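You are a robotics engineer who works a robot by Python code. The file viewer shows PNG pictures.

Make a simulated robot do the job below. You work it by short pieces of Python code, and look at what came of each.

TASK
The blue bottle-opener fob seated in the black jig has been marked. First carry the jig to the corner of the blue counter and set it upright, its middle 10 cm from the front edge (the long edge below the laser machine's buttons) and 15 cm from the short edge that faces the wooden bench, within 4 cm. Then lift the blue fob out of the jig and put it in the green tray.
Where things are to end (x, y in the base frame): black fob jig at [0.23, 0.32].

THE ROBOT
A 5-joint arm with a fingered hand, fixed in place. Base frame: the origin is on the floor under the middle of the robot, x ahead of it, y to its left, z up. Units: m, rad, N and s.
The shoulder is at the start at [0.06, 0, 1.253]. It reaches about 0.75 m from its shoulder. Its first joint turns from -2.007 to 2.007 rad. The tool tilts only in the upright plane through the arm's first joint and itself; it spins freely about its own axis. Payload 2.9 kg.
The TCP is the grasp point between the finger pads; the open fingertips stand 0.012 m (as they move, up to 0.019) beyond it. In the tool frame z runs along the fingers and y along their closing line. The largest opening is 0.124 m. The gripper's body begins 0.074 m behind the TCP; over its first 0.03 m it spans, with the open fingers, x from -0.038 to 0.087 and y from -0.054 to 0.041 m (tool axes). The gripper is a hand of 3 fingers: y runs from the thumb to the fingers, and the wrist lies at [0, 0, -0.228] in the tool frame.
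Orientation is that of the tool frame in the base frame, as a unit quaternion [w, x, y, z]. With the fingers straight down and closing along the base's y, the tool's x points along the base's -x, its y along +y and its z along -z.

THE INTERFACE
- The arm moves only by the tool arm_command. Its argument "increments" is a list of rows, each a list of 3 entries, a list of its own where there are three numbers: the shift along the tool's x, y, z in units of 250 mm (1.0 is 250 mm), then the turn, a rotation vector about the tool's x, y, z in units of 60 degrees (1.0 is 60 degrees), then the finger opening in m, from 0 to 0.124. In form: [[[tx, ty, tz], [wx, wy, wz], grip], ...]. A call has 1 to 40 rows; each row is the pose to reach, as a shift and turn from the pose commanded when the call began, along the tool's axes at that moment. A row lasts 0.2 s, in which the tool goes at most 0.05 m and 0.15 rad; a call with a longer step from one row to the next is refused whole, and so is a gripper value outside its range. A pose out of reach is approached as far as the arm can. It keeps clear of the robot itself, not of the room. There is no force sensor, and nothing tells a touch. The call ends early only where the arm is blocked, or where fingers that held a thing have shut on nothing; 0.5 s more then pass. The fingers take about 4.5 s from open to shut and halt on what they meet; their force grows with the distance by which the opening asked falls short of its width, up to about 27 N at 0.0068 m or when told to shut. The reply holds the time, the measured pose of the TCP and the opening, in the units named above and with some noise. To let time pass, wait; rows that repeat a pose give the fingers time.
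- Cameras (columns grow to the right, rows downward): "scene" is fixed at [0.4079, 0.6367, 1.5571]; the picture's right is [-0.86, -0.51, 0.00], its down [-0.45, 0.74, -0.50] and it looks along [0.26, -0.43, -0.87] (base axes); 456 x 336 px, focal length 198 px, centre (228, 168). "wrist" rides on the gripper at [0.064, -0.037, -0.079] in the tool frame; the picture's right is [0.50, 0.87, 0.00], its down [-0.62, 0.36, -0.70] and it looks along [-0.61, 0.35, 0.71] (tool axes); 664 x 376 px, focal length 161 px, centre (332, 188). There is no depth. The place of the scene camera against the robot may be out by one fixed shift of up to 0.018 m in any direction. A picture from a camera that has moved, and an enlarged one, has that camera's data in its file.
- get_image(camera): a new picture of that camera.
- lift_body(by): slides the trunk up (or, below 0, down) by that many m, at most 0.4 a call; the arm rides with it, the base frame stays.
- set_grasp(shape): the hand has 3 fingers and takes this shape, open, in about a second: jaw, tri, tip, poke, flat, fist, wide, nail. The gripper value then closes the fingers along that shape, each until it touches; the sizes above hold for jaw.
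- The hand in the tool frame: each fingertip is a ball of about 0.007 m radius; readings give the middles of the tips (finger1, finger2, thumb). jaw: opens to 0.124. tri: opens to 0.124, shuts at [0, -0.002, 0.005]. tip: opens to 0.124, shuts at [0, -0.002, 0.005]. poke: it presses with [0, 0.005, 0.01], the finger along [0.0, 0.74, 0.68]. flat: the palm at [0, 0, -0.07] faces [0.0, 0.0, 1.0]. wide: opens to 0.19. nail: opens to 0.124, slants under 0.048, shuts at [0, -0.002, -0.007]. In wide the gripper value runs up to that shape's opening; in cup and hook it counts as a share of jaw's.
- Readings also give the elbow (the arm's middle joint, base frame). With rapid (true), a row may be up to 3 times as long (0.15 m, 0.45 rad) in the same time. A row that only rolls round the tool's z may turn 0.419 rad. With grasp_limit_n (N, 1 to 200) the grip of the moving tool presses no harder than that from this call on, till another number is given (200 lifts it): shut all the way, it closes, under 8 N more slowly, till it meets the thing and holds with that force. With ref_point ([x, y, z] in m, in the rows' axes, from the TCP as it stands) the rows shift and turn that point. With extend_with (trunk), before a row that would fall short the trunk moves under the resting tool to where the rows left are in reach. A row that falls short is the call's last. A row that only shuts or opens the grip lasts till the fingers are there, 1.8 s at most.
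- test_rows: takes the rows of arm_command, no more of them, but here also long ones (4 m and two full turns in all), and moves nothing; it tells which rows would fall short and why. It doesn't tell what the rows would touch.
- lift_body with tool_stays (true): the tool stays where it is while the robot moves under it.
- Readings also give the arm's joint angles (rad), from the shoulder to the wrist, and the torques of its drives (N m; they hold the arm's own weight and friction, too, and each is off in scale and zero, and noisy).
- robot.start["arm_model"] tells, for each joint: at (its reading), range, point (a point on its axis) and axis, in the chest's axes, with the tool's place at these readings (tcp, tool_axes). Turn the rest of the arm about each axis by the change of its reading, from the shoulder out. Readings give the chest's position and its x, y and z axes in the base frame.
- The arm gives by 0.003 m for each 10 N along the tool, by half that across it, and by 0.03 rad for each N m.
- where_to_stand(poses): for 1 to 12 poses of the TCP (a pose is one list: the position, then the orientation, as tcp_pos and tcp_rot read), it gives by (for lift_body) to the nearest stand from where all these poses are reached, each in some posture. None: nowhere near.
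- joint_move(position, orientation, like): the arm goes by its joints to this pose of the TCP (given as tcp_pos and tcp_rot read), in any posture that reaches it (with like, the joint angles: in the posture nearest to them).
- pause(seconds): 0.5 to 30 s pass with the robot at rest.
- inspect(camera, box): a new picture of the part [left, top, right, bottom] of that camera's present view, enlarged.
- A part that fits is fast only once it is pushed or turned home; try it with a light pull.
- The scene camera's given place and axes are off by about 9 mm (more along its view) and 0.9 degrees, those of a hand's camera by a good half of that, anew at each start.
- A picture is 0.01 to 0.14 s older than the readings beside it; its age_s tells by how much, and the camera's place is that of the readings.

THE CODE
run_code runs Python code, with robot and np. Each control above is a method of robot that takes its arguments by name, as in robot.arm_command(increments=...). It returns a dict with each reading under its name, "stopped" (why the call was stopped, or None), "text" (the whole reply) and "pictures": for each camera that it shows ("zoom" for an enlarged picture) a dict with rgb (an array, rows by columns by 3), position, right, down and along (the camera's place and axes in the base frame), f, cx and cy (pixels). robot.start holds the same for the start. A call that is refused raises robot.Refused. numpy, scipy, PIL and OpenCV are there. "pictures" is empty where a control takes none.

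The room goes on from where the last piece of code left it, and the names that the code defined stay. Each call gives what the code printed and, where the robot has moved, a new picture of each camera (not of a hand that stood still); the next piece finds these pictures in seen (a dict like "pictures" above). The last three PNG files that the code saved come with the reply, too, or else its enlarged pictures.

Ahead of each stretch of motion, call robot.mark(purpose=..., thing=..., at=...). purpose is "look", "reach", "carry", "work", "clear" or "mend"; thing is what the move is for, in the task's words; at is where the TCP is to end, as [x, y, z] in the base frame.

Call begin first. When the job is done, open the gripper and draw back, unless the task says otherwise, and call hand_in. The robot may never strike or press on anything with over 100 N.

Request:
begin()

```text
The code runs in /workdir/runs/start0.
clock: 0.0
tcp_pos: [0.3302, 0.018, 1.1207]
tcp_rot: [0.0, -0.001, 1.0, -0.002]
opening: 0.124
shape: jaw
fingertips: [[0.0587, 0.0345, 0.0058], [-0.0591, 0.0345, 0.0047], [0.0002, -0.0691, 0.0038]]
joint angles: [-0.061, 0.311, 0.0, 2.264, 0.0, 0.567, -1.511]
joint torques: [-0.24, -5.83, 0.01, -2.06, 0.01, -0.01, -0.03]
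elbow: [0.1792, 0.0076, 1.5242]
trunk travel left (down, up): [-0.794, 0.196]
chest position: [-0.0008, 0.0007, 1.2537]
chest axes: [[1.0, 0.0004, -0.0002], [-0.0004, 1.0, -0.0012], [0.0002, 0.0012, 1.0]]
at 0 s; pictures: scene, wrist
```

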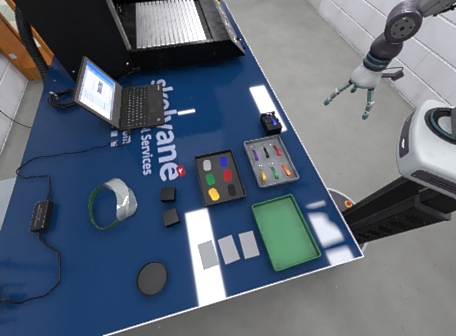

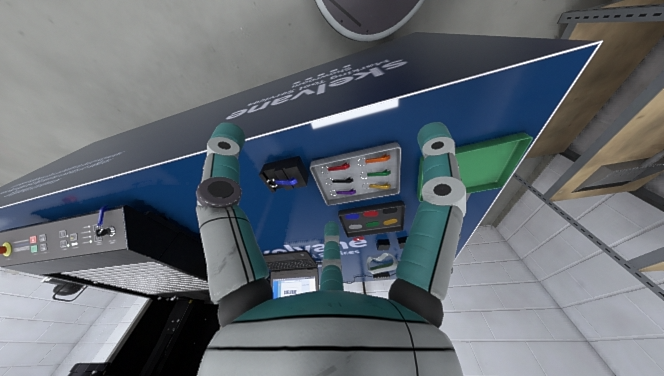

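```python
from PIL import Image
import cv2
print(robot.start.keys())
print(robot.start['arm_model'])
for k,v in robot.start['pictures'].items():
    print(k,{a:b for a,b in v.items() if a!='rgb'})
def save(p,name): Image.fromarray(np.asarray(p['rgb']).astype(np.uint8)).save(name)
def insp(cam,box,name=None):
    r=robot.inspect(camera=cam,box=box)
    p=r['pictures']['zoom']
    if name: save(p,name)
    print({a:b for a,b in p.items() if a!='rgb'},p['rgb'].shape)
    return p
s_jig=insp('scene',[240,100,300,150],'a.png')
w_jig=insp('wrist',[245,145,325,205],'b.png')
s_all=insp('scene',[180,90,380,290],'c.png')
```

```text
dict_keys(['stopped', 'text', 'clock', 'tcp_pos', 'tcp_rot', 'opening', 'shape', 'fingertips', 'joint angles', 'joint torques', 'elbow', 'trunk travel left (down, up)', 'chest position', 'chest axes', 'pictures', 'arm_model'])
{'at': [-0.06039, 0.31049, 0.0, 2.26404, 0.0, 0.56706, -1.51093], 'range': [[-1.95477, 1.95477], [-0.31416, 2.70526], [0.0, 0.0], [0.03491, 2.56563], [0.0, 0.0], [-2.00713, 2.00713], [-3.00197, 3.00197]], 'point': [[0.0597, -0.0014, -0.0999], [0.0597, -0.0015, 0.0001], [0.0866, 0.0, 0.0841], [0.1806, 0.0055, 0.2698], [0.2472, 0.0096, 0.2265], [0.3297, 0.0147, 0.0968], [0.3297, 0.0148, 0.0268]], 'axis': [[0.0002, 0.0012, -1.0], [-0.0603, 0.9982, 0.0012], [0.0, 0.0, 0.0], [-0.0603, 0.9982, 0.0012], [0.0, 0.0, 0.0], [-0.0603, 0.9982, 0.0012], [0.0002, 0.0012, -1.0]], 'slides': [False, False, False, False, False, False, False], 'tcp': [0.3297, 0.015, -0.1314], 'tool_axes': [[-1.0, -0.0005, -0.0002], [-0.0005, 1.0, 0.0012], [0.0002, 0.0012, -1.0]]}
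scene {'position': array([0.4079, 0.6367, 1.5571]), 'right': array([-0.8578, -0.514 ,  0.    ]), 'down': array([-0.445 ,  0.7427, -0.5004]), 'along': array([ 0.2572, -0.4293, -0.8658]), 'f': 198.4, 'cx': 228.0, 'cy': 168.0, 'age_s': 0.019}
wrist {'position': array([ 0.2656, -0.0184,  1.1993]), 'right': array([-0.5008,  0.8656, -0.0017]), 'down': array([0.6169, 0.3584, 0.7008]), 'along': array([ 0.6072,  0.3498, -0.7134]), 'f': 161.2, 'cx': 332.0, 'cy': 188.0, 'age_s': 0.03}
{'position': array([0.4079, 0.6367, 1.5571]), 'right': array([-0.8578, -0.514 ,  0.    ]), 'down': array([-0.445 ,  0.7427, -0.5004]), 'along': array([ 0.2572, -0.4293, -0.8658]), 'f': 1333.4, 'cx': -54.2, 'cy': 457.0, 'age_s': 0.019} (336, 456, 3)
{'position': array([ 0.2656, -0.0184,  1.1993]), 'right': array([-0.5008,  0.8656, -0.0017]), 'down': array([0.6169, 0.3584, 0.7008]), 'along': array([ 0.6072,  0.3498, -0.7134]), 'f': 1010.0, 'cx': 626.5, 'cy': 269.5, 'age_s': 0.03} (376, 664, 3)
{'position': array([0.4079, 0.6367, 1.5571]), 'right': array([-0.8578, -0.514 ,  0.    ]), 'down': array([-0.445 ,  0.7427, -0.5004]), 'along': array([ 0.2572, -0.4293, -0.8658]), 'f': 333.4, 'cx': 140.6, 'cy': 131.0, 'age_s': 0.019} (336, 456, 3)
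at 0 s; pictures: a.png, b.png, c.png
```

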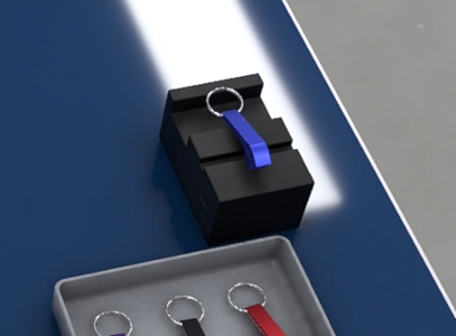

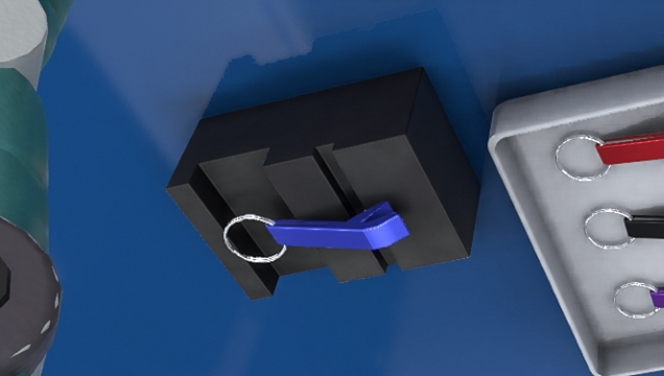

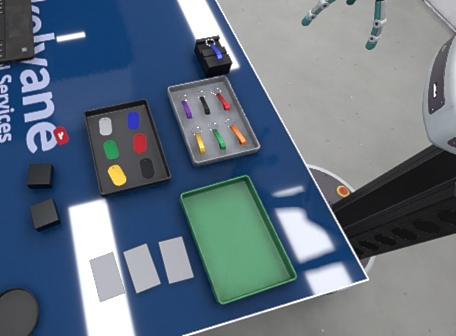

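```python
s_cor=insp('scene',[300,210,376,266],'a.png')
w_cor=insp('wrist',[540,20,640,77],'b.png')
w_tr=insp('wrist',[300,100,540,236],'c.png')
```

```text
{'position': array([0.4079, 0.6367, 1.5571]), 'right': array([-0.8578, -0.514 ,  0.    ]), 'down': array([-0.445 ,  0.7427, -0.5004]), 'along': array([ 0.2572, -0.4293, -0.8658]), 'f': 1190.6, 'cx': -432.0, 'cy': -252.0, 'age_s': 0.019} (336, 456, 3)
{'position': array([ 0.2656, -0.0184,  1.1993]), 'right': array([-0.5008,  0.8656, -0.0017]), 'down': array([0.6169, 0.3584, 0.7008]), 'along': array([ 0.6072,  0.3498, -0.7134]), 'f': 1063.1, 'cx': -1369.9, 'cy': 1108.2, 'age_s': 0.03} (376, 664, 3)
{'position': array([ 0.2656, -0.0184,  1.1993]), 'right': array([-0.5008,  0.8656, -0.0017]), 'down': array([0.6169, 0.3584, 0.7008]), 'along': array([ 0.6072,  0.3498, -0.7134]), 'f': 445.6, 'cx': 88.7, 'cy': 243.3, 'age_s': 0.03} (376, 664, 3)
at 0 s; pictures: a.png, b.png, c.png
```

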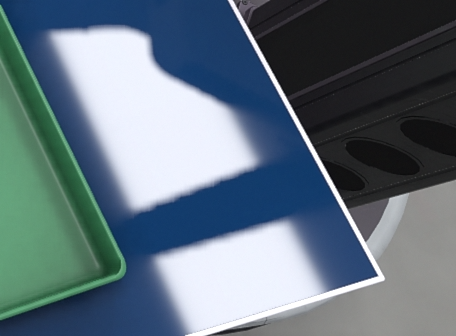

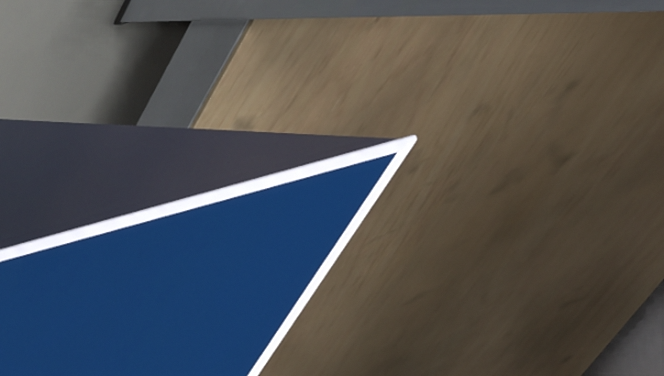

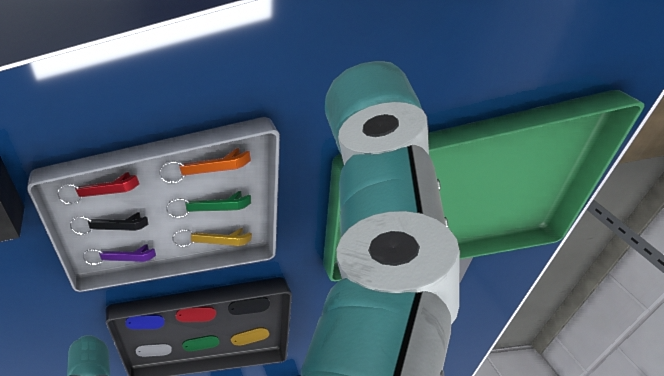

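```python
np.set_printoptions(precision=4,suppress=True)
def ray(p,uv):
    d=np.array(p['along'])+np.array(p['right'])*(uv[0]-p['cx'])/p['f']+np.array(p['down'])*(uv[1]-p['cy'])/p['f']
    return np.array(p['position']),d/np.linalg.norm(d)
def tri(*obs):
    A=np.zeros((3,3));b=np.zeros(3);R=[]
    for p,uv in obs:
        o,d=ray(p,uv);M=np.eye(3)-np.outer(d,d);A+=M;b+=M@o;R.append((o,M))
    x=np.linalg.solve(A,b)
    return x,[round(float(np.linalg.norm(M@(x-o))),4) for o,M in R]
def onz(p,uv,z):
    o,d=ray(p,uv);return o+d*(z-o[2])/d[2]
def proj(p,X):
    v=np.array(X)-p['position'];z=v@p['along']
    return np.array([p['cx']+p['f']*(v@p['right'])/z,p['cy']+p['f']*(v@p['down'])/z])
print('corner',tri((s_cor,(384,279)),(w_cor,(417,136))))
print('green near corner rim',tri((s_cor,(124,275)),(w_tr,(643,102))))
print('ring',tri((s_jig,(224,101)),(w_jig,(254,238))))
print('jig top +y near',tri((s_jig,(313,181)),(w_jig,(407,135))))
print('jig top +y far',tri((s_jig,(219,201)),(w_jig,(470,257))))
print('jig bot +y near',tri((s_jig,(299,228)),(w_jig,(423,67))))
print('jig top -y near',tri((s_jig,(259,73)),(w_jig,(166,187))))
print('jig top -y far',tri((s_jig,(168,90)),(w_jig,(251,299))))
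for n,a,b in [('blue tag',(133,120),(145,322)),('red tag',(140,143),(196,314)),('white',(105,126),(153,350)),('green',(111,149),(201,343)),('yellow',(117,175),(250,336))]:
    print(n,tri((s_all,a),(w_tr,b)))
```

```text
corner (array([0.0683, 0.3487, 0.8615]), [0.0014, 0.0014])
green near corner rim (array([0.1953, 0.4252, 0.8821]), [0.0012, 0.0012])
ring (array([ 0.5799, -0.0125,  0.9056]), [0.0042, 0.0042])
jig top +y near (array([0.5011, 0.0216, 0.9059]), [0.0042, 0.0042])
jig top +y far (array([0.5461, 0.0666, 0.9052]), [0.0038, 0.0038])
jig bot +y near (array([0.5002, 0.0214, 0.8617]), [0.0031, 0.0031])
jig top -y near (array([ 0.571 , -0.0489,  0.9049]), [0.0041, 0.0041])
jig top -y far (array([ 0.6169, -0.0038,  0.9042]), [0.0041, 0.0041])
blue tag (array([0.642 , 0.2786, 0.864 ]), [0.004, 0.004])
red tag (array([0.5949, 0.3238, 0.8641]), [0.0035, 0.0035])
white (array([0.6917, 0.3274, 0.8629]), [0.0039, 0.0039])
green (array([0.644 , 0.3724, 0.8638]), [0.0043, 0.0043])
yellow (array([0.5978, 0.4186, 0.8629]), [0.0034, 0.0034])
at 0 s; pictures: none, as the robot has not moved
```

```python
s_hand=insp('scene',[310,55,410,129],'a.png')
s_body=insp('scene',[300,80,456,270],'b.png')
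w_hand=insp('wrist',[170,100,500,330],'c.png')
from scipy.spatial.transform import Rotation as Rot
def Rdown(yaw):
    # tool y points along angle yaw in base
    y=np.array([np.cos(yaw),np.sin(yaw),0]);z=np.array([0,0,-1.]);x=np.cross(y,z)
    return np.c_[x,y,z]
def q_of(R):
    q=Rot.from_matrix(R).as_quat();return [q[3],q[0],q[1],q[2]]
def R_of(q): return Rot.from_quat([q[1],q[2],q[3],q[0]]).as_matrix()
for yaw in (45,135):
    q=q_of(Rdown(np.radians(yaw)))
    print(robot.where_to_stand(poses=[[0.559,0.009,0.89]+q,[0.559,0.009,0.98]+q,[0.23,0.32,0.89]+q,[0.23,0.32,0.98]+q,[0.33,0.4,0.88]+q])['text'])
```

```text
{'position': array([0.4079, 0.6367, 1.5571]), 'right': array([-0.8578, -0.514 ,  0.    ]), 'down': array([-0.445 ,  0.7427, -0.5004]), 'along': array([ 0.2572, -0.4293, -0.8658]), 'f': 901.0, 'cx': -371.4, 'cy': 513.1, 'age_s': 0.019} (336, 456, 3)
{'position': array([0.4079, 0.6367, 1.5571]), 'right': array([-0.8578, -0.514 ,  0.    ]), 'down': array([-0.445 ,  0.7427, -0.5004]), 'along': array([ 0.2572, -0.4293, -0.8658]), 'f': 350.9, 'cx': 52.8, 'cy': 155.6, 'age_s': 0.019} (336, 456, 3)
{'position': array([ 0.2656, -0.0184,  1.1993]), 'right': array([-0.5008,  0.8656, -0.0017]), 'down': array([0.6169, 0.3584, 0.7008]), 'along': array([ 0.6072,  0.3498, -0.7134]), 'f': 263.5, 'cx': 327.1, 'cy': 143.9, 'age_s': 0.03} (376, 664, 3)
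by: None
by: None
at 0 s; pictures: scene, wrist, a.png, b.png, c.png
```

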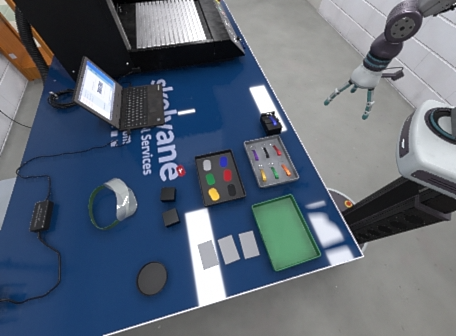

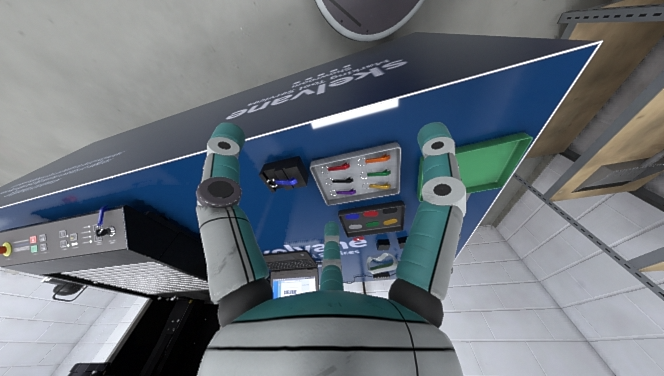

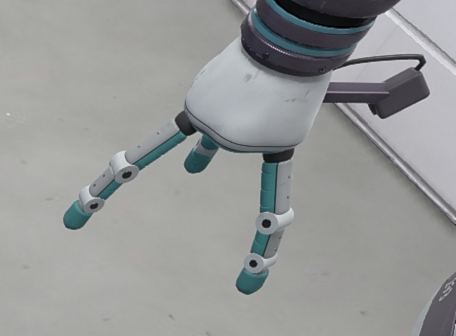

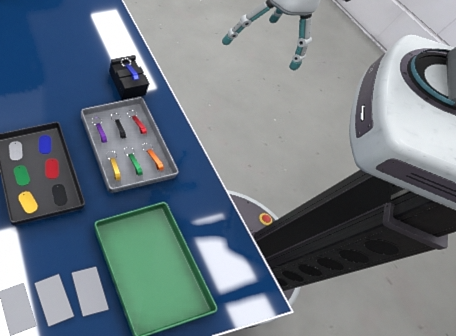

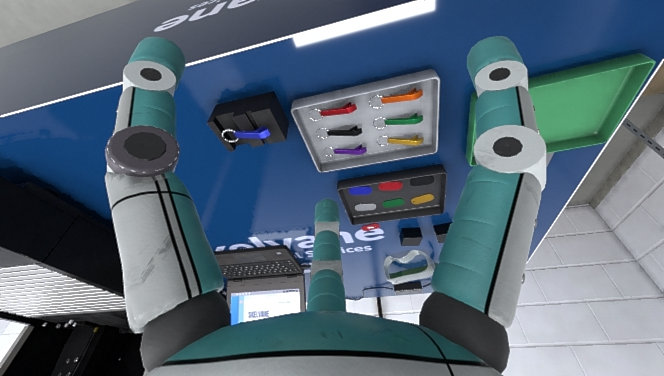

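```python
for yaw in (45,135):
    q=q_of(Rdown(np.radians(yaw)))
    for p in [[0.559,0.009,0.89],[0.559,0.009,0.98],[0.53,0.009,0.89],[0.5,0.009,0.89],[0.23,0.32,0.89],[0.23,0.32,0.98],[0.33,0.4,0.88]]:
        print(yaw,p,robot.where_to_stand(poses=[p+[float(a) for a in q]])['text'])
AM=robot.start['arm_model']
def fk(q,chest=np.array([0,0,1.2535])):
    p=np.array(AM['tcp']);R=np.array(AM['tool_axes']).T
    for i in range(6,-1,-1):
        ax=np.array(AM['axis'][i])
        if np.linalg.norm(ax)<.5: continue
        r=Rot.from_rotvec(ax/np.linalg.norm(ax)*(q[i]-AM['at'][i])).as_matrix()
        o=np.array(AM['point'][i]);p=o+r@(p-o);R=r@R
    return p+chest,R
print(fk(robot.start['joint angles']))
from scipy.optimize import least_squares
def ik(p,R,cz,q0=None):
    idx=[0,1,3,5,6]
    q0=np.array(AM['at']) if q0 is None else np.array(q0)
    def full(x):
        q=np.zeros(7);q[idx]=x;return q
    def f(x):
        pp,RR=fk(full(x),np.array([0,0,cz]))
        return np.r_[pp-p,0.2*Rot.from_matrix(RR@R.T).as_rotvec()]
    rg=np.array(AM['range'])[idx]
    s=least_squares(f,q0[idx],bounds=(rg[:,0],rg[:,1]))
    return full(s.x),np.linalg.norm(s.fun)
for cz in (1.2535,1.2,1.15,1.1):
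    for p in [[0.559,0.009,0.89],[0.559,0.009,0.98],[0.23,0.32,0.89],[0.33,0.4,0.88]]:
        print(cz,p,ik(np.array(p),Rdown(np.radians(45)),cz))
```

```text
45 [0.559, 0.009, 0.89] by: None
45 [0.559, 0.009, 0.98] by: None
45 [0.53, 0.009, 0.89] by: -0.1
45 [0.5, 0.009, 0.89] by: -0.1
45 [0.23, 0.32, 0.89] by: 0.0
45 [0.23, 0.32, 0.98] by: 0.0
45 [0.33, 0.4, 0.88] by: -0.1
135 [0.559, 0.009, 0.89] by: None
135 [0.559, 0.009, 0.98] by: None
135 [0.53, 0.009, 0.89] by: -0.1
135 [0.5, 0.009, 0.89] by: -0.1
135 [0.23, 0.32, 0.89] by: 0.0
135 [0.23, 0.32, 0.98] by: 0.0
135 [0.33, 0.4, 0.88] by: -0.1
(array([0.3297, 0.0152, 1.122 ]), array([[-1.    , -0.0012, -0.0002],
       [-0.0012,  1.    ,  0.0012],
       [ 0.0002,  0.0012, -1.    ]]))
1.2535 [0.559, 0.009, 0.89] (array([-0.0201,  1.5829,  0.    ,  0.5807,  0.    ,  0.9783, -0.7653]), np.float64(0.00023919997043525567))
1.2535 [0.559, 0.009, 0.98] (array([-0.0203,  1.2911,  0.    ,  0.8527,  0.    ,  0.9979, -0.7651]), np.float64(0.00023919020235637625))
1.2535 [0.23, 0.32, 0.89] (array([-1.0831,  1.1893,  0.    ,  1.7457,  0.    ,  0.2078,  0.2977]), np.float64(7.718774646349543e-05))
1.2535 [0.33, 0.4, 0.88] (array([-0.9778,  1.5163,  0.    ,  0.799 ,  0.    ,  0.8273,  0.1923]), np.float64(0.00010102838102018038))
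1.2 [0.559, 0.009, 0.89] (array([-0.0202,  1.3907,  0.    ,  0.7884,  0.    ,  0.9627, -0.7652]), np.float64(0.0002391941651036415))
1.2 [0.559, 0.009, 0.98] (array([-0.0205,  1.1732,  0.    ,  0.8786,  0.    ,  1.0901, -0.765 ]), np.float64(0.00023918439069456552))
1.2 [0.23, 0.32, 0.89] (array([-1.0832,  1.0218,  0.    ,  1.8318,  0.    ,  0.2891,  0.2978]), np.float64(7.717415625647307e-05))
1.2 [0.33, 0.4, 0.88] (array([-0.9778,  1.3429,  0.    ,  0.9602,  0.    ,  0.8396,  0.1924]), np.float64(0.00010101568178564763))
1.15 [0.559, 0.009, 0.89] (array([-0.0204,  1.2584,  0.    ,  0.8664,  0.    ,  1.017 , -0.7651]), np.float64(0.0002391887361951947))
1.15 [0.559, 0.009, 0.98] (array([-0.0206,  1.0922,  0.    ,  0.8352,  0.    ,  1.2144, -0.7648]), np.float64(0.00023917895591523626))
1.15 [0.23, 0.32, 0.89] (array([-1.0832,  0.8722,  0.    ,  1.8739,  0.    ,  0.3966,  0.2978]), np.float64(7.716146444722352e-05))
1.15 [0.33, 0.4, 0.88] (array([-0.9779,  1.2103,  0.    ,  1.0337,  0.    ,  0.8987,  0.1925]), np.float64(0.00010100379155101987))
1.1 [0.559, 0.009, 0.89] (array([-0.0205,  1.1546,  0.    ,  0.8752,  0.    ,  1.112 , -0.7649]), np.float64(0.0002391833039957874))
1.1 [0.559, 0.009, 0.98] (array([-0.0207,  1.0487,  0.    ,  0.7105,  0.    ,  1.3826, -0.7647]), np.float64(0.00023917351782578526))
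1.1 [0.23, 0.32, 0.89] (array([-1.0833,  0.7332,  0.    ,  1.8791,  0.    ,  0.5305,  0.2979]), np.float64(7.714877649812172e-05))
1.1 [0.33, 0.4, 0.88] (array([-0.9779,  1.0997,  0.    ,  1.0513,  0.    ,  0.9917,  0.1925]), np.float64(0.00010099191628459533))
at 0 s; pictures: scene, wrist
```

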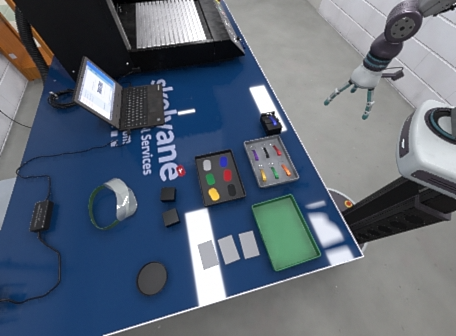

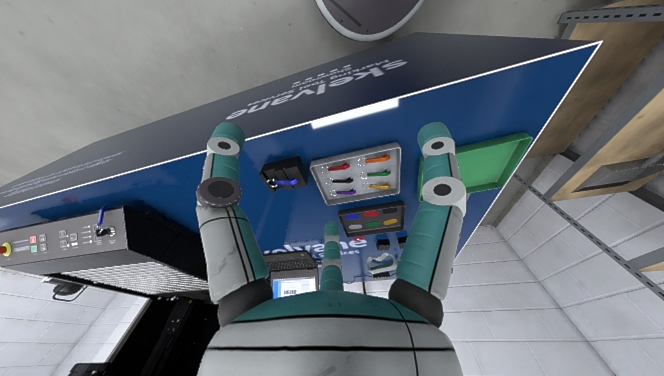

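```python
def up(p,box,k,name):
    im=Image.fromarray(np.asarray(p['rgb']).astype(np.uint8)).crop(box)
    a=np.asarray(im.resize((im.width*k,im.height*k),Image.BICUBIC)).astype(float)
    a=255*(a/255)**0.55
    Image.fromarray(a.astype(np.uint8)).save(name)
up(w_jig,(150,50,500,320),3,'a.png')
up(s_jig,(140,60,330,260),4,'b.png')
up(s_hand,(40,80,330,310),3,'c.png')
```

```text
at 0 s; pictures: a.png, b.png, c.png
```

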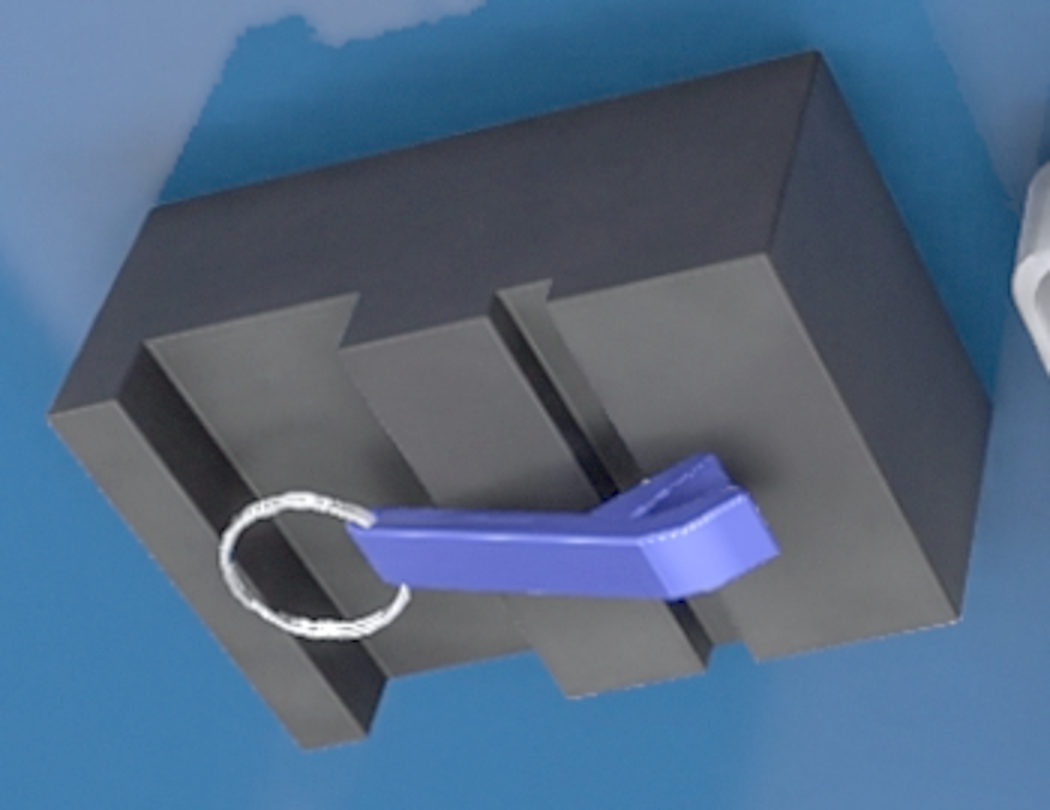

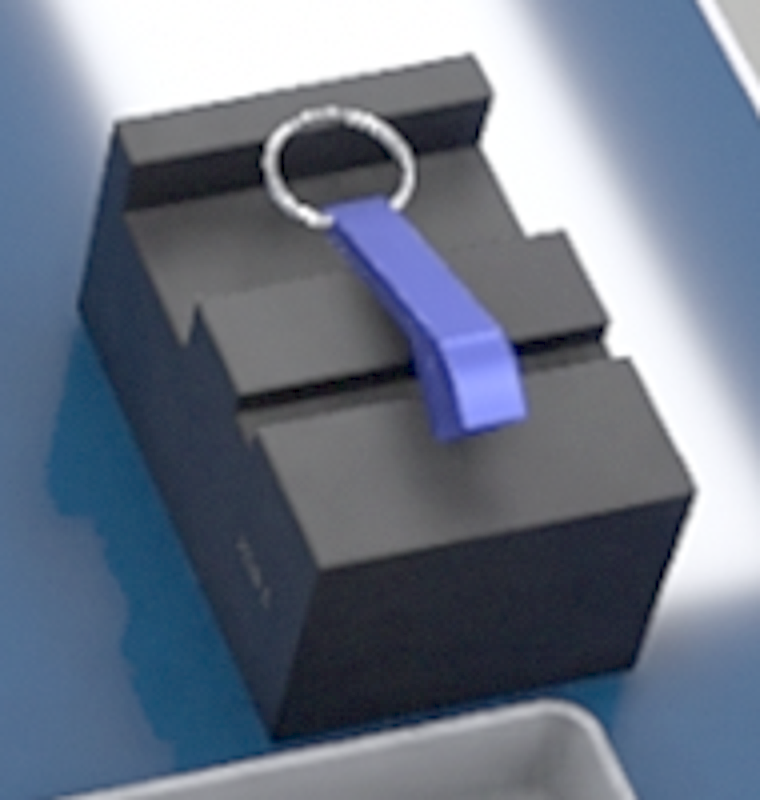

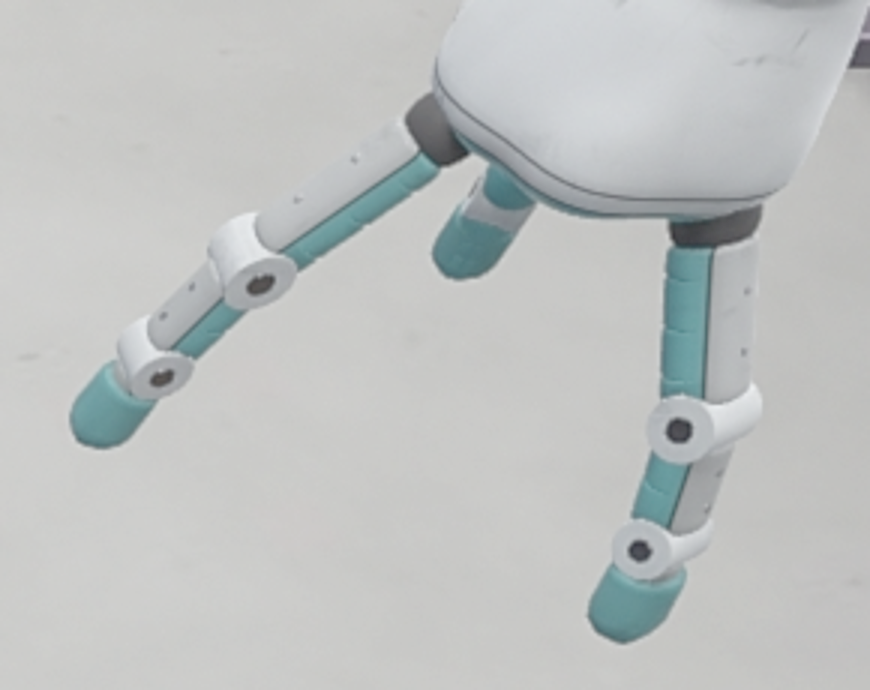

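```python
def U(box,k,uv): return (box[0]+uv[0]/k, box[1]+uv[1]/k)
bw=(150,50);bs=(140,60);bh=(40,80)
for p in (s_jig,s_all,s_cor,s_hand,s_body): p['cam']='s'
for p in (w_jig,w_cor,w_tr,w_hand): p['cam']='w'
def corr(p,c):
    # c: dict cam-> 6 vector in camera axes
    v=c[p['cam']]
    M=np.c_[p['right'],p['down'],p['along']]
    M2=M@Rot.from_rotvec(v[3:]).as_matrix()
    q=dict(p);q['position']=p['position']+M@v[:3];q['right'],q['down'],q['along']=M2.T
    return q
# jig coords: u along long axis from ring end (0) to head end (L); v across (+ = far side), h height
def jigpt(P,u,v,h,key='j'):
    a=P[key+'yaw'];eu=np.array([np.cos(a),np.sin(a),0]);ev=np.array([np.sin(a),-np.cos(a),0])
    return np.array([P[key+'x'],P[key+'y'],P['zt']+h])+eu*(u-P['L']/2)+ev*v
def J(u,side,h,key='j'):
    return lambda P: jigpt(P,P[u] if isinstance(u,str) else u,side*P['W']/2,P[h] if isinstance(h,str) else h,key)
OBS=[]
for uv,f in [((48,414),J(0,-1,'H')),((152,210),J(0,-1,0)),((818,50),J('L',-1,0)),((767,253),J('L',-1,'H')),((960,621),J('L',1,'H')),((992,405),J('L',1,0)),((304,752),J(0,1,'H')),
  ((116,400),J('u1',-1,'H')),((367,738),J('u1',1,'H')),((146,342),J('u1',-1,'h1')),((387,678),J('u1',1,'h1')),((360,292),J('u2',-1,'h1')),((340,349),J('u2',-1,'H')),((568,698),J('u2',1,'H')),
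  ((487,316),J('u3',-1,'H')),((706,671),J('u3',1,'H')),((497,292),J('u3',-1,'h2')),((553,279),J('u4',-1,'h2')),((546,302),J('u4',-1,'H')),((757,661),J('u4',1,'H'))]:
    OBS.append((w_jig,U(bw,3,uv),f,1.0))
for uv,f in [((472,53),J(0,-1,'H')),((116,122),J(0,1,'H')),((78,308),J(0,1,0)),((274,741),J('L',1,0)),((319,570),J('L',1,'H')),((696,488),J('L',-1,'H')),((635,667),J('L',-1,0)),
  ((494,92),J('u1',-1,'H')),((134,165),J('u1',1,'H')),((125,213),J('u1',1,'h1')),((565,230),J('u2',-1,'H')),((199,303),J('u2',1,'H')),((610,320),J('u3',-1,'H')),((240,396),J('u3',1,'H')),((630,358),J('u4',-1,'H')),((257,433),J('u4',1,'H'))]:
    OBS.append((s_jig,U(bs,4,uv),f,1.0))
PT=lambda n:(lambda P:np.array([P[n+'x'],P[n+'y'],P[n+'z']]))
PZ=lambda n,h=0:(lambda P:np.array([P[n+'x'],P[n+'y'],P['zt']+h]))
OBS+=[(s_cor,(384,279),PZ('c'),2),(w_cor,(417,136),PZ('c'),2),(s_cor,(124,275),PT('g'),4),(w_tr,(643,102),PT('g'),2)]
P0=dict(jx=.559,jy=.009,jyaw=np.radians(135),zt=.861,L=.1,W=.064,H=.044,u1=.01,u2=.04,u3=.06,u4=.07,h1=.034,h2=.04,cx=.068,cy=.349,gx=.195,gy=.425,gz=.88)
for n,a,b in [('t1',(133,120),(145,322)),('t2',(140,143),(196,314)),('t3',(105,126),(153,350)),('t4',(111,149),(201,343)),('t5',(117,175),(250,336))]:
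    OBS+=[(s_all,a,PT(n),1.5),(w_tr,b,PT(n),1.5)];P0.update({n+'x':.64,n+'y':.33,n+'z':.864})
p0=np.array(robot.start['tcp_pos']);R0=R_of(robot.start['tcp_rot'])
tips=np.array([[0.0595,0.0343,0.005],[-0.0595,0.0343,0.005],[0,-0.069,0.005]])
for t,uv in zip(tips,[(623,610),(102,417),(463,250)]):
    X=p0+R0@t
    print('tip',proj(s_hand,X),U(bh,3,uv),proj(w_hand,X))
    OBS.append((s_hand,U(bh,3,uv),(lambda P,X=X:X),1.5))
def solve(P0,OBS,verbose=True):
    ks=list(P0)
    def un(x): return dict(zip(ks,x[:len(ks)])),{'s':x[-12:-6],'w':x[-6:]}
    def f(x):
        P,c=un(x);r=[];cache={}
        for p,uv,fn,s in OBS:
            if id(p) not in cache: cache[id(p)]=corr(p,c)
            r+=list((proj(cache[id(p)],fn(P))-uv)/s)
        r+=list(c['s'][:3]/.012)+list(c['s'][3:]/.012)+list(c['w'][:3]/.003)+list(c['w'][3:]/.006)
        return np.array(r)
    s=least_squares(f,np.r_[[P0[k] for k in ks],np.zeros(12)],x_scale=0.01)
    P,c=un(s.x)
    sd=np.sqrt(np.diag(np.linalg.pinv(s.jac.T@s.jac)))
    if verbose:
        print({k:(round(float(P[k]),4),round(float(e),4)) for k,e in zip(ks,sd) if k[0]!='t'});print(c,'rms',np.sqrt(np.mean(s.fun**2)))
    return P,c,s
P,C,S=solve(P0,OBS)
print(S.fun.round(1))
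```

```text
tip [258.7848 283.8901] (247.66666666666666, 283.33333333333337) [503.9206  52.6581]
tip [ 81.6654 219.3465] (74.0, 219.0) [325.9637 215.137 ]
tip [204.4221 162.8038] (194.33333333333334, 163.33333333333331) [144.5355  52.9493]
{'jx': (0.5544, 0.0025), 'jy': (0.0085, 0.0031), 'jyaw': (2.3589, 0.0051), 'zt': (0.8643, 0.0038), 'L': (0.0989, 0.0011), 'W': (0.0638, 0.0006), 'H': (0.0442, 0.0006), 'u1': (0.0099, 0.0003), 'u2': (0.0411, 0.0006), 'u3': (0.0617, 0.0007), 'u4': (0.0696, 0.0008), 'h1': (0.0325, 0.0006), 'h2': (0.0395, 0.0007), 'cx': (0.0629, 0.0032), 'cy': (0.3512, 0.0035), 'gx': (0.1915, 0.0027), 'gy': (0.4276, 0.0041), 'gz': (0.8858, 0.0042)}
{'s': array([ 0.0013, -0.004 , -0.0047, -0.0077,  0.0034,  0.0021]), 'w': array([-0.0014,  0.0019, -0.0062, -0.0012,  0.001 ,  0.0012])} rms 0.4136769609279585
[-0.3  0.6 -0.1 -0.4  0.3 -0.3 -0.2 -0.1 -0.4 -0.6  0.2  1.5  0.  -0.5
 -0.   0.1 -0.  -0.  -0.7  0.   0.1  0.4  0.5 -0.  -0.7  0.3  0.5 -0.2
  0.3 -0.   0.  -0.3 -0.2  0.   0.2 -0.  -0.1  0.2  0.6 -0.5  0.4  0.2
 -0.2  0.2 -0.   0.1 -0.4  0.5  0.5 -0.8  0.3  0.5 -0.5  0.3  0.2  0.9
  0.2 -0.1 -0.2  0.6 -0.3 -0.1 -0.2 -0.4  0.1  0.1  0.2 -0.5 -0.4 -0.6
  0.1 -0.8 -0.2 -0.1  0.1  0.  -0.3 -0.1  0.2 -0.1  0.2  0.3 -0.2  0.1
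  0.1  0.2 -0.1  0.1  0.1  0.3 -0.1  0.1  0.3  0.5 -0.3  0.2  0.2  0.3
 -0.1  0.1  0.3  0.1 -0.6  0.1  0.6 -0.7  0.1 -0.3 -0.4 -0.6  0.3  0.2
 -0.5  0.6 -2.1 -0.2  0.2  0.2]
at 0 s; pictures: none, as the robot has not moved
```

```python
def tojig(X,P,key='j'):
    a=P[key+'yaw'];eu=np.array([np.cos(a),np.sin(a),0]);ev=np.array([np.sin(a),-np.cos(a),0])
    d=X-np.array([P[key+'x'],P[key+'y'],P['zt']]);return np.array([d@eu+P['L']/2,d@ev,d[2]])
cw,cs=corr(w_jig,C),corr(s_jig,C)
for n,a,b in [('ring',(315,565),(339,167)),('tail near',(350,528),(385,198)),('tail far',(385,585),(328,208)),('knee near',(637,543),(497,328)),('knee far',(672,597),(438,340)),('end near',(746,492),(526,419)),('end far',(780,551),(466,432))]:
    X,e=tri((cw,U(bw,3,a)),(cs,U(bs,4,b)));print(n,X,tojig(X,P),e)
ca,ct=corr(s_all,C),corr(w_tr,C)
X,e=tri((corr(s_jig,C),(288,236)),(ct,(28,172)));print('grey corner',X,tojig(X,P),e)
X,e=tri((corr(s_jig,C),(54,283)),(ct,(76,291)));print('grey corner',X,tojig(X,P),e)
for uv in [(180,192),(249,175),(297,281),(219,305)]: print('green',onz(ca,uv,0.885))
for uv in [(196,168),(261,151)]: print('grey',onz(ca,uv,0.885))

from scipy.spatial.transform import Slerp
from scipy.interpolate import CubicSpline, PchipInterpolator
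CMD={'p':np.array([0.3297,0.0165,1.1215]),'R':Rdown(np.radians(90)),'g':0.124}
def rows_from(poses):
    rows=[]
    for p,R,g in poses:
        t=CMD['R'].T@(p-CMD['p'])/0.25
        w=Rot.from_matrix(CMD['R'].T@R).as_rotvec()/np.radians(60)
        rows.append([[float(a) for a in t],[float(a) for a in w],float(g)])
    return rows
def yaw_of(R): return np.arctan2(R[1,1],R[0,1])
def go(poses,**kw):
    r=robot.arm_command(increments=rows_from(poses),**kw)
    CMD['p'],CMD['R'],CMD['g']=np.array(poses[-1][0]),poses[-1][1],poses[-1][2]
    print(r['text']);print('stopped:',r['stopped'],'cmd',CMD['p'])
    return r
G=jigpt(P,0.038,0,0.042);print(G)
Rg=Rdown(P['jyaw'])
print(robot.test_rows(increments=rows_from([(G+[0,0,.07],Rg,.124),(G,Rg,.124)]))['text'])
```

```text
ring [ 0.5751 -0.0125  0.9095] [ 0.0199 -0.0003  0.0451] [0.0003, 0.0003]
tail near [ 0.5658 -0.0103  0.9096] [ 0.0281 -0.0053  0.0452] [0.0001, 0.0001]
tail far [ 0.573  -0.0032  0.9099] [0.028  0.0048 0.0456] [0.0001, 0.0001]
knee near [0.5351 0.021  0.9245] [ 0.0719 -0.0048  0.0602] [0.0002, 0.0002]
knee far [0.5421 0.028  0.9243] [0.0719 0.0051 0.06  ] [0.0003, 0.0003]
end near [0.5247 0.0308 0.9192] [ 0.0863 -0.0052  0.0549] [0.0002, 0.0002]
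end far [0.5318 0.0382 0.9194] [0.0865 0.0051 0.055 ] [0.0003, 0.0003]
grey corner [0.4949 0.0473 0.8798] [ 0.119  -0.0145  0.0154] [0.0033, 0.0033]
grey corner [0.608  0.1611 0.8864] [0.119  0.146  0.0221] [0.0005, 0.0005]
green [0.4553 0.3885 0.885 ]
green [0.3439 0.2773 0.885 ]
green [0.1881 0.4306 0.885 ]
green [0.2969 0.5414 0.885 ]
grey [0.4504 0.3215 0.885 ]
grey [0.3422 0.2086 0.885 ]
[0.5626 0.0004 0.9063]
every row is in reach
fingertips at the last pose, as now bent (base frame): [[0.497, -0.018, 0.901], [0.58, 0.066, 0.901], [0.612, -0.048, 0.901]]
at 0 s; pictures: scene, wrist
```

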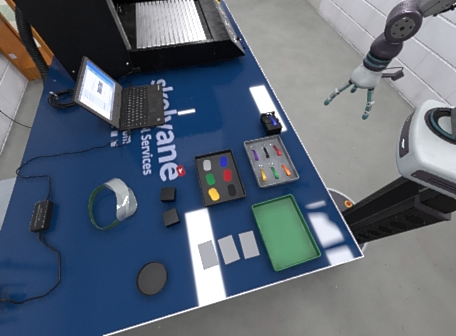

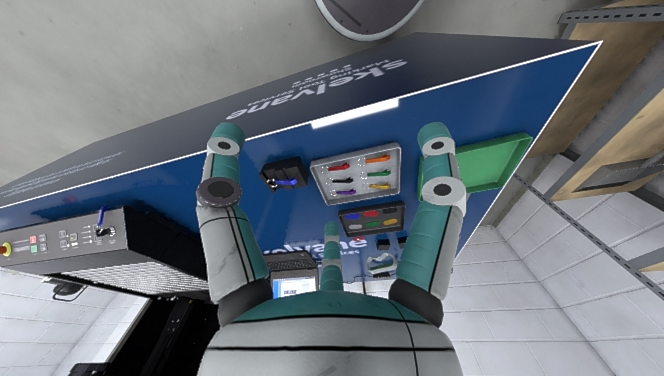

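```python
def ease(n):
    t=np.arange(1,n+1)/n;return 3*t**2-2*t**3
def line(p1,yaw1,g1,n):
    p0=CMD['p'].copy();y0=yaw_of(CMD['R']);g0=CMD['g']
    dy=(yaw1-y0+np.pi)%(2*np.pi)-np.pi
    return [(p0+(np.array(p1)-p0)*s,Rdown(y0+dy*s),g0+(g1-g0)*s) for s in ease(n)]
robot.mark(purpose='reach',thing='black fob jig',at=[float(a) for a in G])
r1=go(line(G+[0,0,0.05],P['jyaw'],0.108,10))
```

```text
clock: 3.0
tcp_pos: [0.564, -0.0016, 0.9573]
tcp_rot: [-0.001, -0.383, 0.924, 0.0]
opening: 0.104
shape: jaw
fingertips: [[0.0521, 0.0304, 0.0052], [-0.0516, 0.0301, 0.0053], [0.0001, -0.061, 0.0052]]
joint angles: [0.003, 1.37, 0.0, 0.768, 0.0, 1.005, -2.36]
joint torques: [-0.01, -12.45, 0.02, -2.76, 0.02, -0.09, -0.05]
elbow: [0.3563, 0.0018, 1.2798]
joints allow a turn about the tool's z of: [5.236, -0.524]
trunk travel left (down, up): [-0.794, 0.196]
chest position: [0.0028, 0.0029, 1.2523]
chest axes: [[1.0, 0.0, -0.0014], [0.0, 1.0, -0.0011], [0.0014, 0.0011, 1.0]]
stopped: None cmd [0.5626 0.0004 0.9563]
at 3 s; pictures: scene, wrist
```

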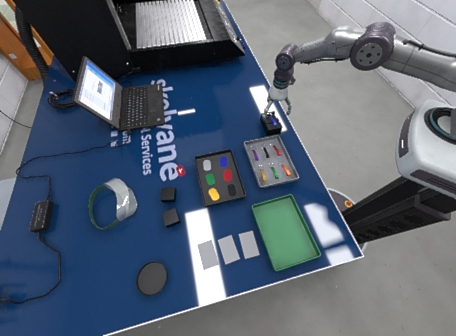

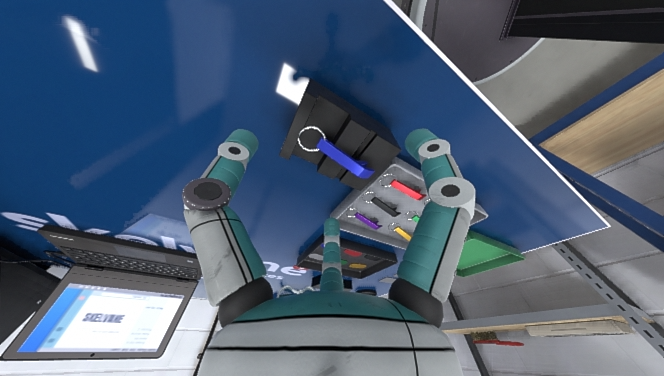

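```python
def insp(cam,box,name=None):
    r=robot.inspect(camera=cam,box=box)
    p=r['pictures']['zoom'];p['cam']=cam[0]
    if name: save(p,name)
    print(p['position'],p['along'],r.get('tcp_pos'))
    return p
w2=insp('wrist',[240,70,450,195])
s2=insp('scene',[240,80,316,136])
w2c=insp('wrist',[500,200,630,275],'c.png')
up(w2,(110,10,510,376),3,'a.png')
up(s2,(100,0,340,336),3,'b.png')
```

```text
[ 0.545  -0.0709  1.036 ] [ 0.1796  0.6767 -0.714 ] None
[0.4079 0.6367 1.5571] [ 0.2572 -0.4293 -0.8658] None
[ 0.545  -0.0709  1.036 ] [ 0.1796  0.6767 -0.714 ] None
at 3 s; pictures: c.png, a.png, b.png
```

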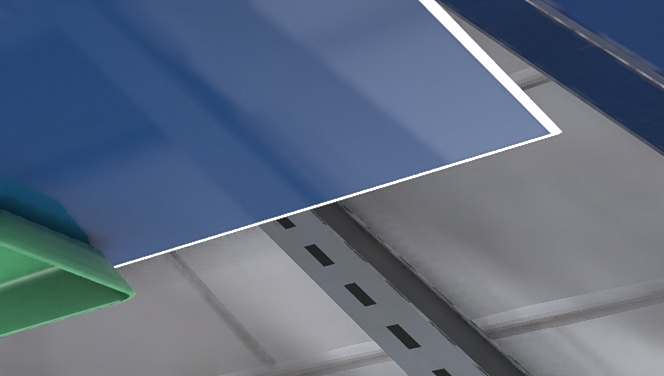

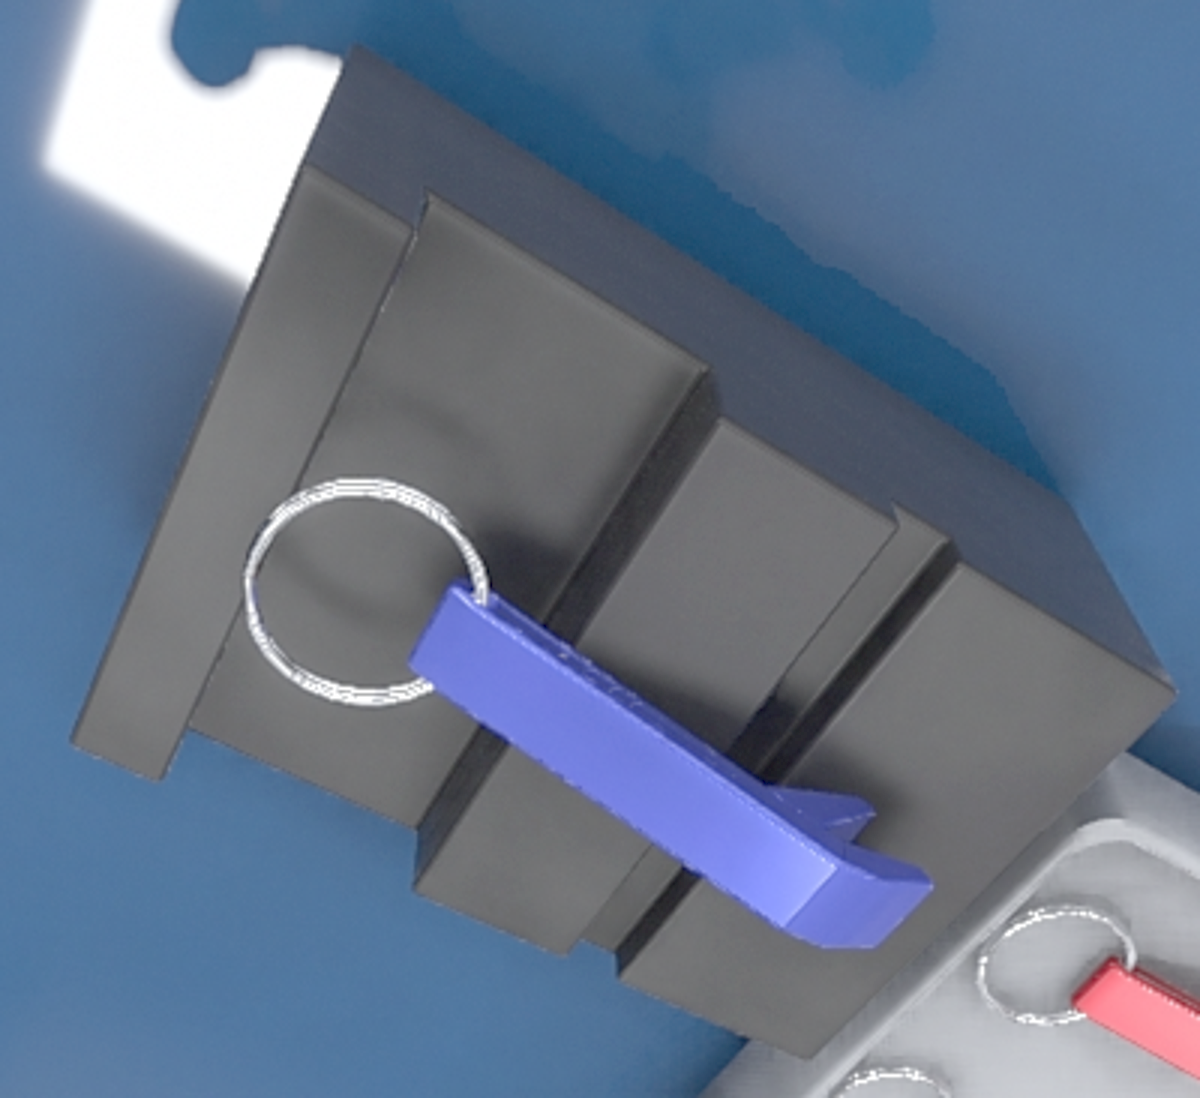

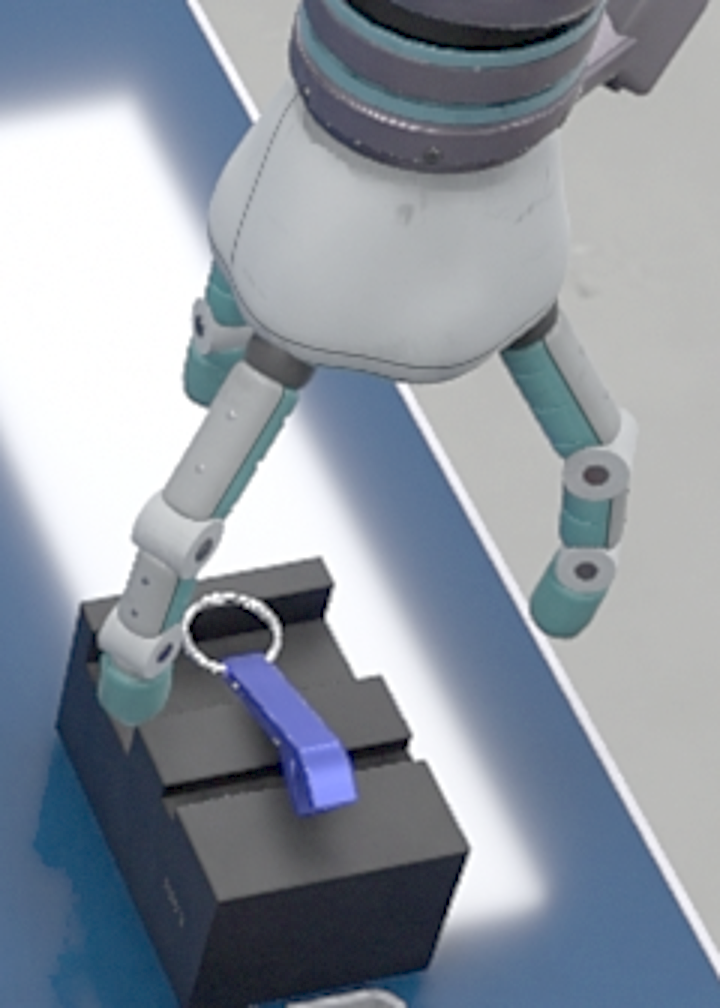

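```python
b2=(110,10)
for uv,f in [((307,163),J(0,-1,'H')),((353,44),J(0,-1,0)),((1178,692),J('L',-1,'H')),((805,1060),J('L',1,'H')),((71,742),J(0,1,'H')),
  ((412,228),J('u1',-1,'H')),((163,781),J('u1',1,'H')),((430,191),J('u1',-1,'h1')),((709,368),J('u2',-1,'h1')),((721,418),J('u2',-1,'H')),((416,890),J('u2',1,'H')),
  ((897,523),J('u3',-1,'H')),((567,955),J('u3',1,'H')),((949,540),J('u4',-1,'h2')),((960,562),J('u4',-1,'H')),((619,976),J('u4',1,'H'))]:
    OBS.append((w2,U(b2,3,uv),f,1.5))
OBS+=[(w2c,(562,132),PZ('c'),3),(w2c,(135,296),PT('g'),4)]
p1=np.array(r1['tcp_pos']);R1=R_of(r1['tcp_rot'])
for t,uv in zip(np.array(r1['fingertips']),[(560,608),(133,694),(211,377)]):
    X=p1+R1@t
    print(proj(corr(s2,C),X),U((100,0),3,uv))
    OBS.append((s2,U((100,0),3,uv),(lambda P,X=X:X),2))
P,C,S=solve(P,OBS)
print(S.fun[-54:].round(1))
print('tcp in jig',tojig(p1,P))
cw,cs,c2=corr(w_jig,C),corr(s_jig,C),corr(w2,C)
FOB={}
for n,a,b,c in [('ring',(315,565),(339,167),(366,591)),('tail near',(350,528),(385,198),(452,584)),('tail far',(385,585),(328,208),(409,666)),('knee near',(637,543),(497,328),(835,866)),('knee far',(672,597),(438,340),(783,930)),('end near',(746,492),(526,419),(933,884)),('end far',(780,551),(466,432),(877,945))]:
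    X,e=tri((cw,U(bw,3,a)),(cs,U(bs,4,b)),(c2,U(b2,3,c)));print(n,X,tojig(X,P),e);FOB[n]=tojig(X,P)
def onv(p,uv,v,key='j'):
    o,d=ray(p,uv);a=tojig(o,P,key);b=tojig(o+d,P,key)-a
    return a+b*(v-a[1])/b[1]
for uv in [(466,578),(580,650),(700,735),(770,786),(865,797),(876,815),(850,843),(920,870)]: print('side',onv(c2,U(b2,3,uv),-0.005))
for uv in [(368,508),(480,510),(590,513),(712,452),(720,470),(632,520),(730,484),(700,524)]: print('side0',onv(cw,U(bw,3,uv),-0.005))
```

```text
[281.6576 200.4249] (286.66666666666663, 202.66666666666666)
[141.1459 227.4889] (144.33333333333334, 231.33333333333334)
[166.6807 124.4706] (170.33333333333331, 125.66666666666667)
{'jx': (0.557, 0.0007), 'jy': (0.012, 0.0012), 'jyaw': (2.3589, 0.0031), 'zt': (0.8658, 0.0016), 'L': (0.0999, 0.0004), 'W': (0.0644, 0.0003), 'H': (0.0445, 0.0004), 'u1': (0.0101, 0.0002), 'u2': (0.0416, 0.0003), 'u3': (0.0624, 0.0004), 'u4': (0.0702, 0.0004), 'h1': (0.0328, 0.0005), 'h2': (0.0395, 0.0005), 'cx': (0.0618, 0.0013), 'cy': (0.3561, 0.0015), 'gx': (0.1911, 0.0015), 'gy': (0.4326, 0.0018), 'gz': (0.8887, 0.002)}
{'s': array([ 0.0002, -0.0021, -0.0133, -0.0076, -0.0012,  0.0021]), 'w': array([ 0.0025,  0.005 , -0.0087, -0.0037, -0.0009, -0.0002])} rms 0.5150271670383846
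[-0.6 -0.1  0.4  0.  -0.4  0.   0.9  0.   0.1  0.1  0.7  0.3 -0.6 -0.
 -1.5 -0.4  0.7  0.1  0.3 -0.4 -0.4  0.   0.5  0.2 -0.4  0.   0.6 -0.3
  0.3 -0.1  0.1  0.5 -0.  -0.  -0.2 -0.4 -0.6 -1.   0.9 -1.8  0.6 -0.1
  0.  -0.2 -1.1 -0.6 -0.1  0.2  0.8  1.7 -2.9 -0.6 -0.2 -0. ]
tcp in jig [ 0.0354 -0.0047  0.0915]
ring [ 0.5778 -0.0093  0.9113] [ 0.0202 -0.0004  0.0454] [0.0003, 0.0003, 0.0001]
tail near [ 0.5689 -0.0073  0.9109] [ 0.0279 -0.0053  0.045 ] [0.0004, 0.0004, 0.0004]
tail far [ 0.576  -0.0001  0.9114] [0.0279 0.0048 0.0456] [0.0003, 0.0003, 0.0003]
knee near [0.5373 0.0247 0.9267] [ 0.0729 -0.0048  0.0608] [0.0003, 0.0002, 0.0002]
knee far [0.5441 0.0319 0.9267] [0.0731 0.005  0.0609] [0.0003, 0.0004, 0.0003]
end near [0.527  0.0346 0.9212] [ 0.0872 -0.0052  0.0553] [0.0001, 0.0002, 0.0003]
end far [0.534  0.042  0.9213] [0.0874 0.005  0.0555] [0.0002, 0.0002, 0.0001]
side [ 0.029  -0.005   0.0418]
side [ 0.0424 -0.005   0.0445]
side [ 0.057  -0.005   0.0492]
side [ 0.0656 -0.005   0.0523]
side [ 0.0798 -0.005   0.0443]
side [ 0.0808 -0.005   0.047 ]
side [ 0.0756 -0.005   0.0556]
side [ 0.0855 -0.005   0.054 ]
side0 [ 0.0299 -0.005   0.0416]
side0 [ 0.0477 -0.005   0.0471]
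side0 [ 0.0647 -0.005   0.0526]
side0 [ 0.0804 -0.005   0.0453]
side0 [ 0.0823 -0.005   0.0494]
side0 [ 0.0713 -0.005   0.0558]
side0 [ 0.0843 -0.005   0.0527]
side0 [ 0.0814 -0.005   0.0595]
at 3 s; pictures: none, as the robot has not moved
```

```python
w3=insp('wrist',[190,110,480,274])
def overlay(p,pts,name,k=2,rad=0.007):
    im=np.asarray(Image.fromarray(np.asarray(p['rgb']).astype(np.uint8)).resize((p['rgb'].shape[1]*k,p['rgb'].shape[0]*k),Image.BICUBIC)).copy()
    for q,col in ((p,(255,0,0)),(corr(p,C),(255,255,0))):
        for X in pts:
            d=X-q['position'];d/=np.linalg.norm(d);a=np.cross(d,[0,0,1.]);a/=np.linalg.norm(a);b=np.cross(d,a)
            c=np.array([proj(q,X+rad*(a*np.cos(t)+b*np.sin(t)))*k for t in np.linspace(0,6.283,40)])
            cv2.polylines(im,[c.round().astype(np.int32)],True,col,1)
    Image.fromarray(im).save(name)
overlay(w3,[p1+R1@t for t in np.array(r1['fingertips'])],'a.png')
overlay(w_hand,[p0+R0@t for t in tips],'b.png')
```

```text
[ 0.545  -0.0709  1.036 ] [ 0.1796  0.6767 -0.714 ] None
at 3 s; pictures: a.png, b.png
```

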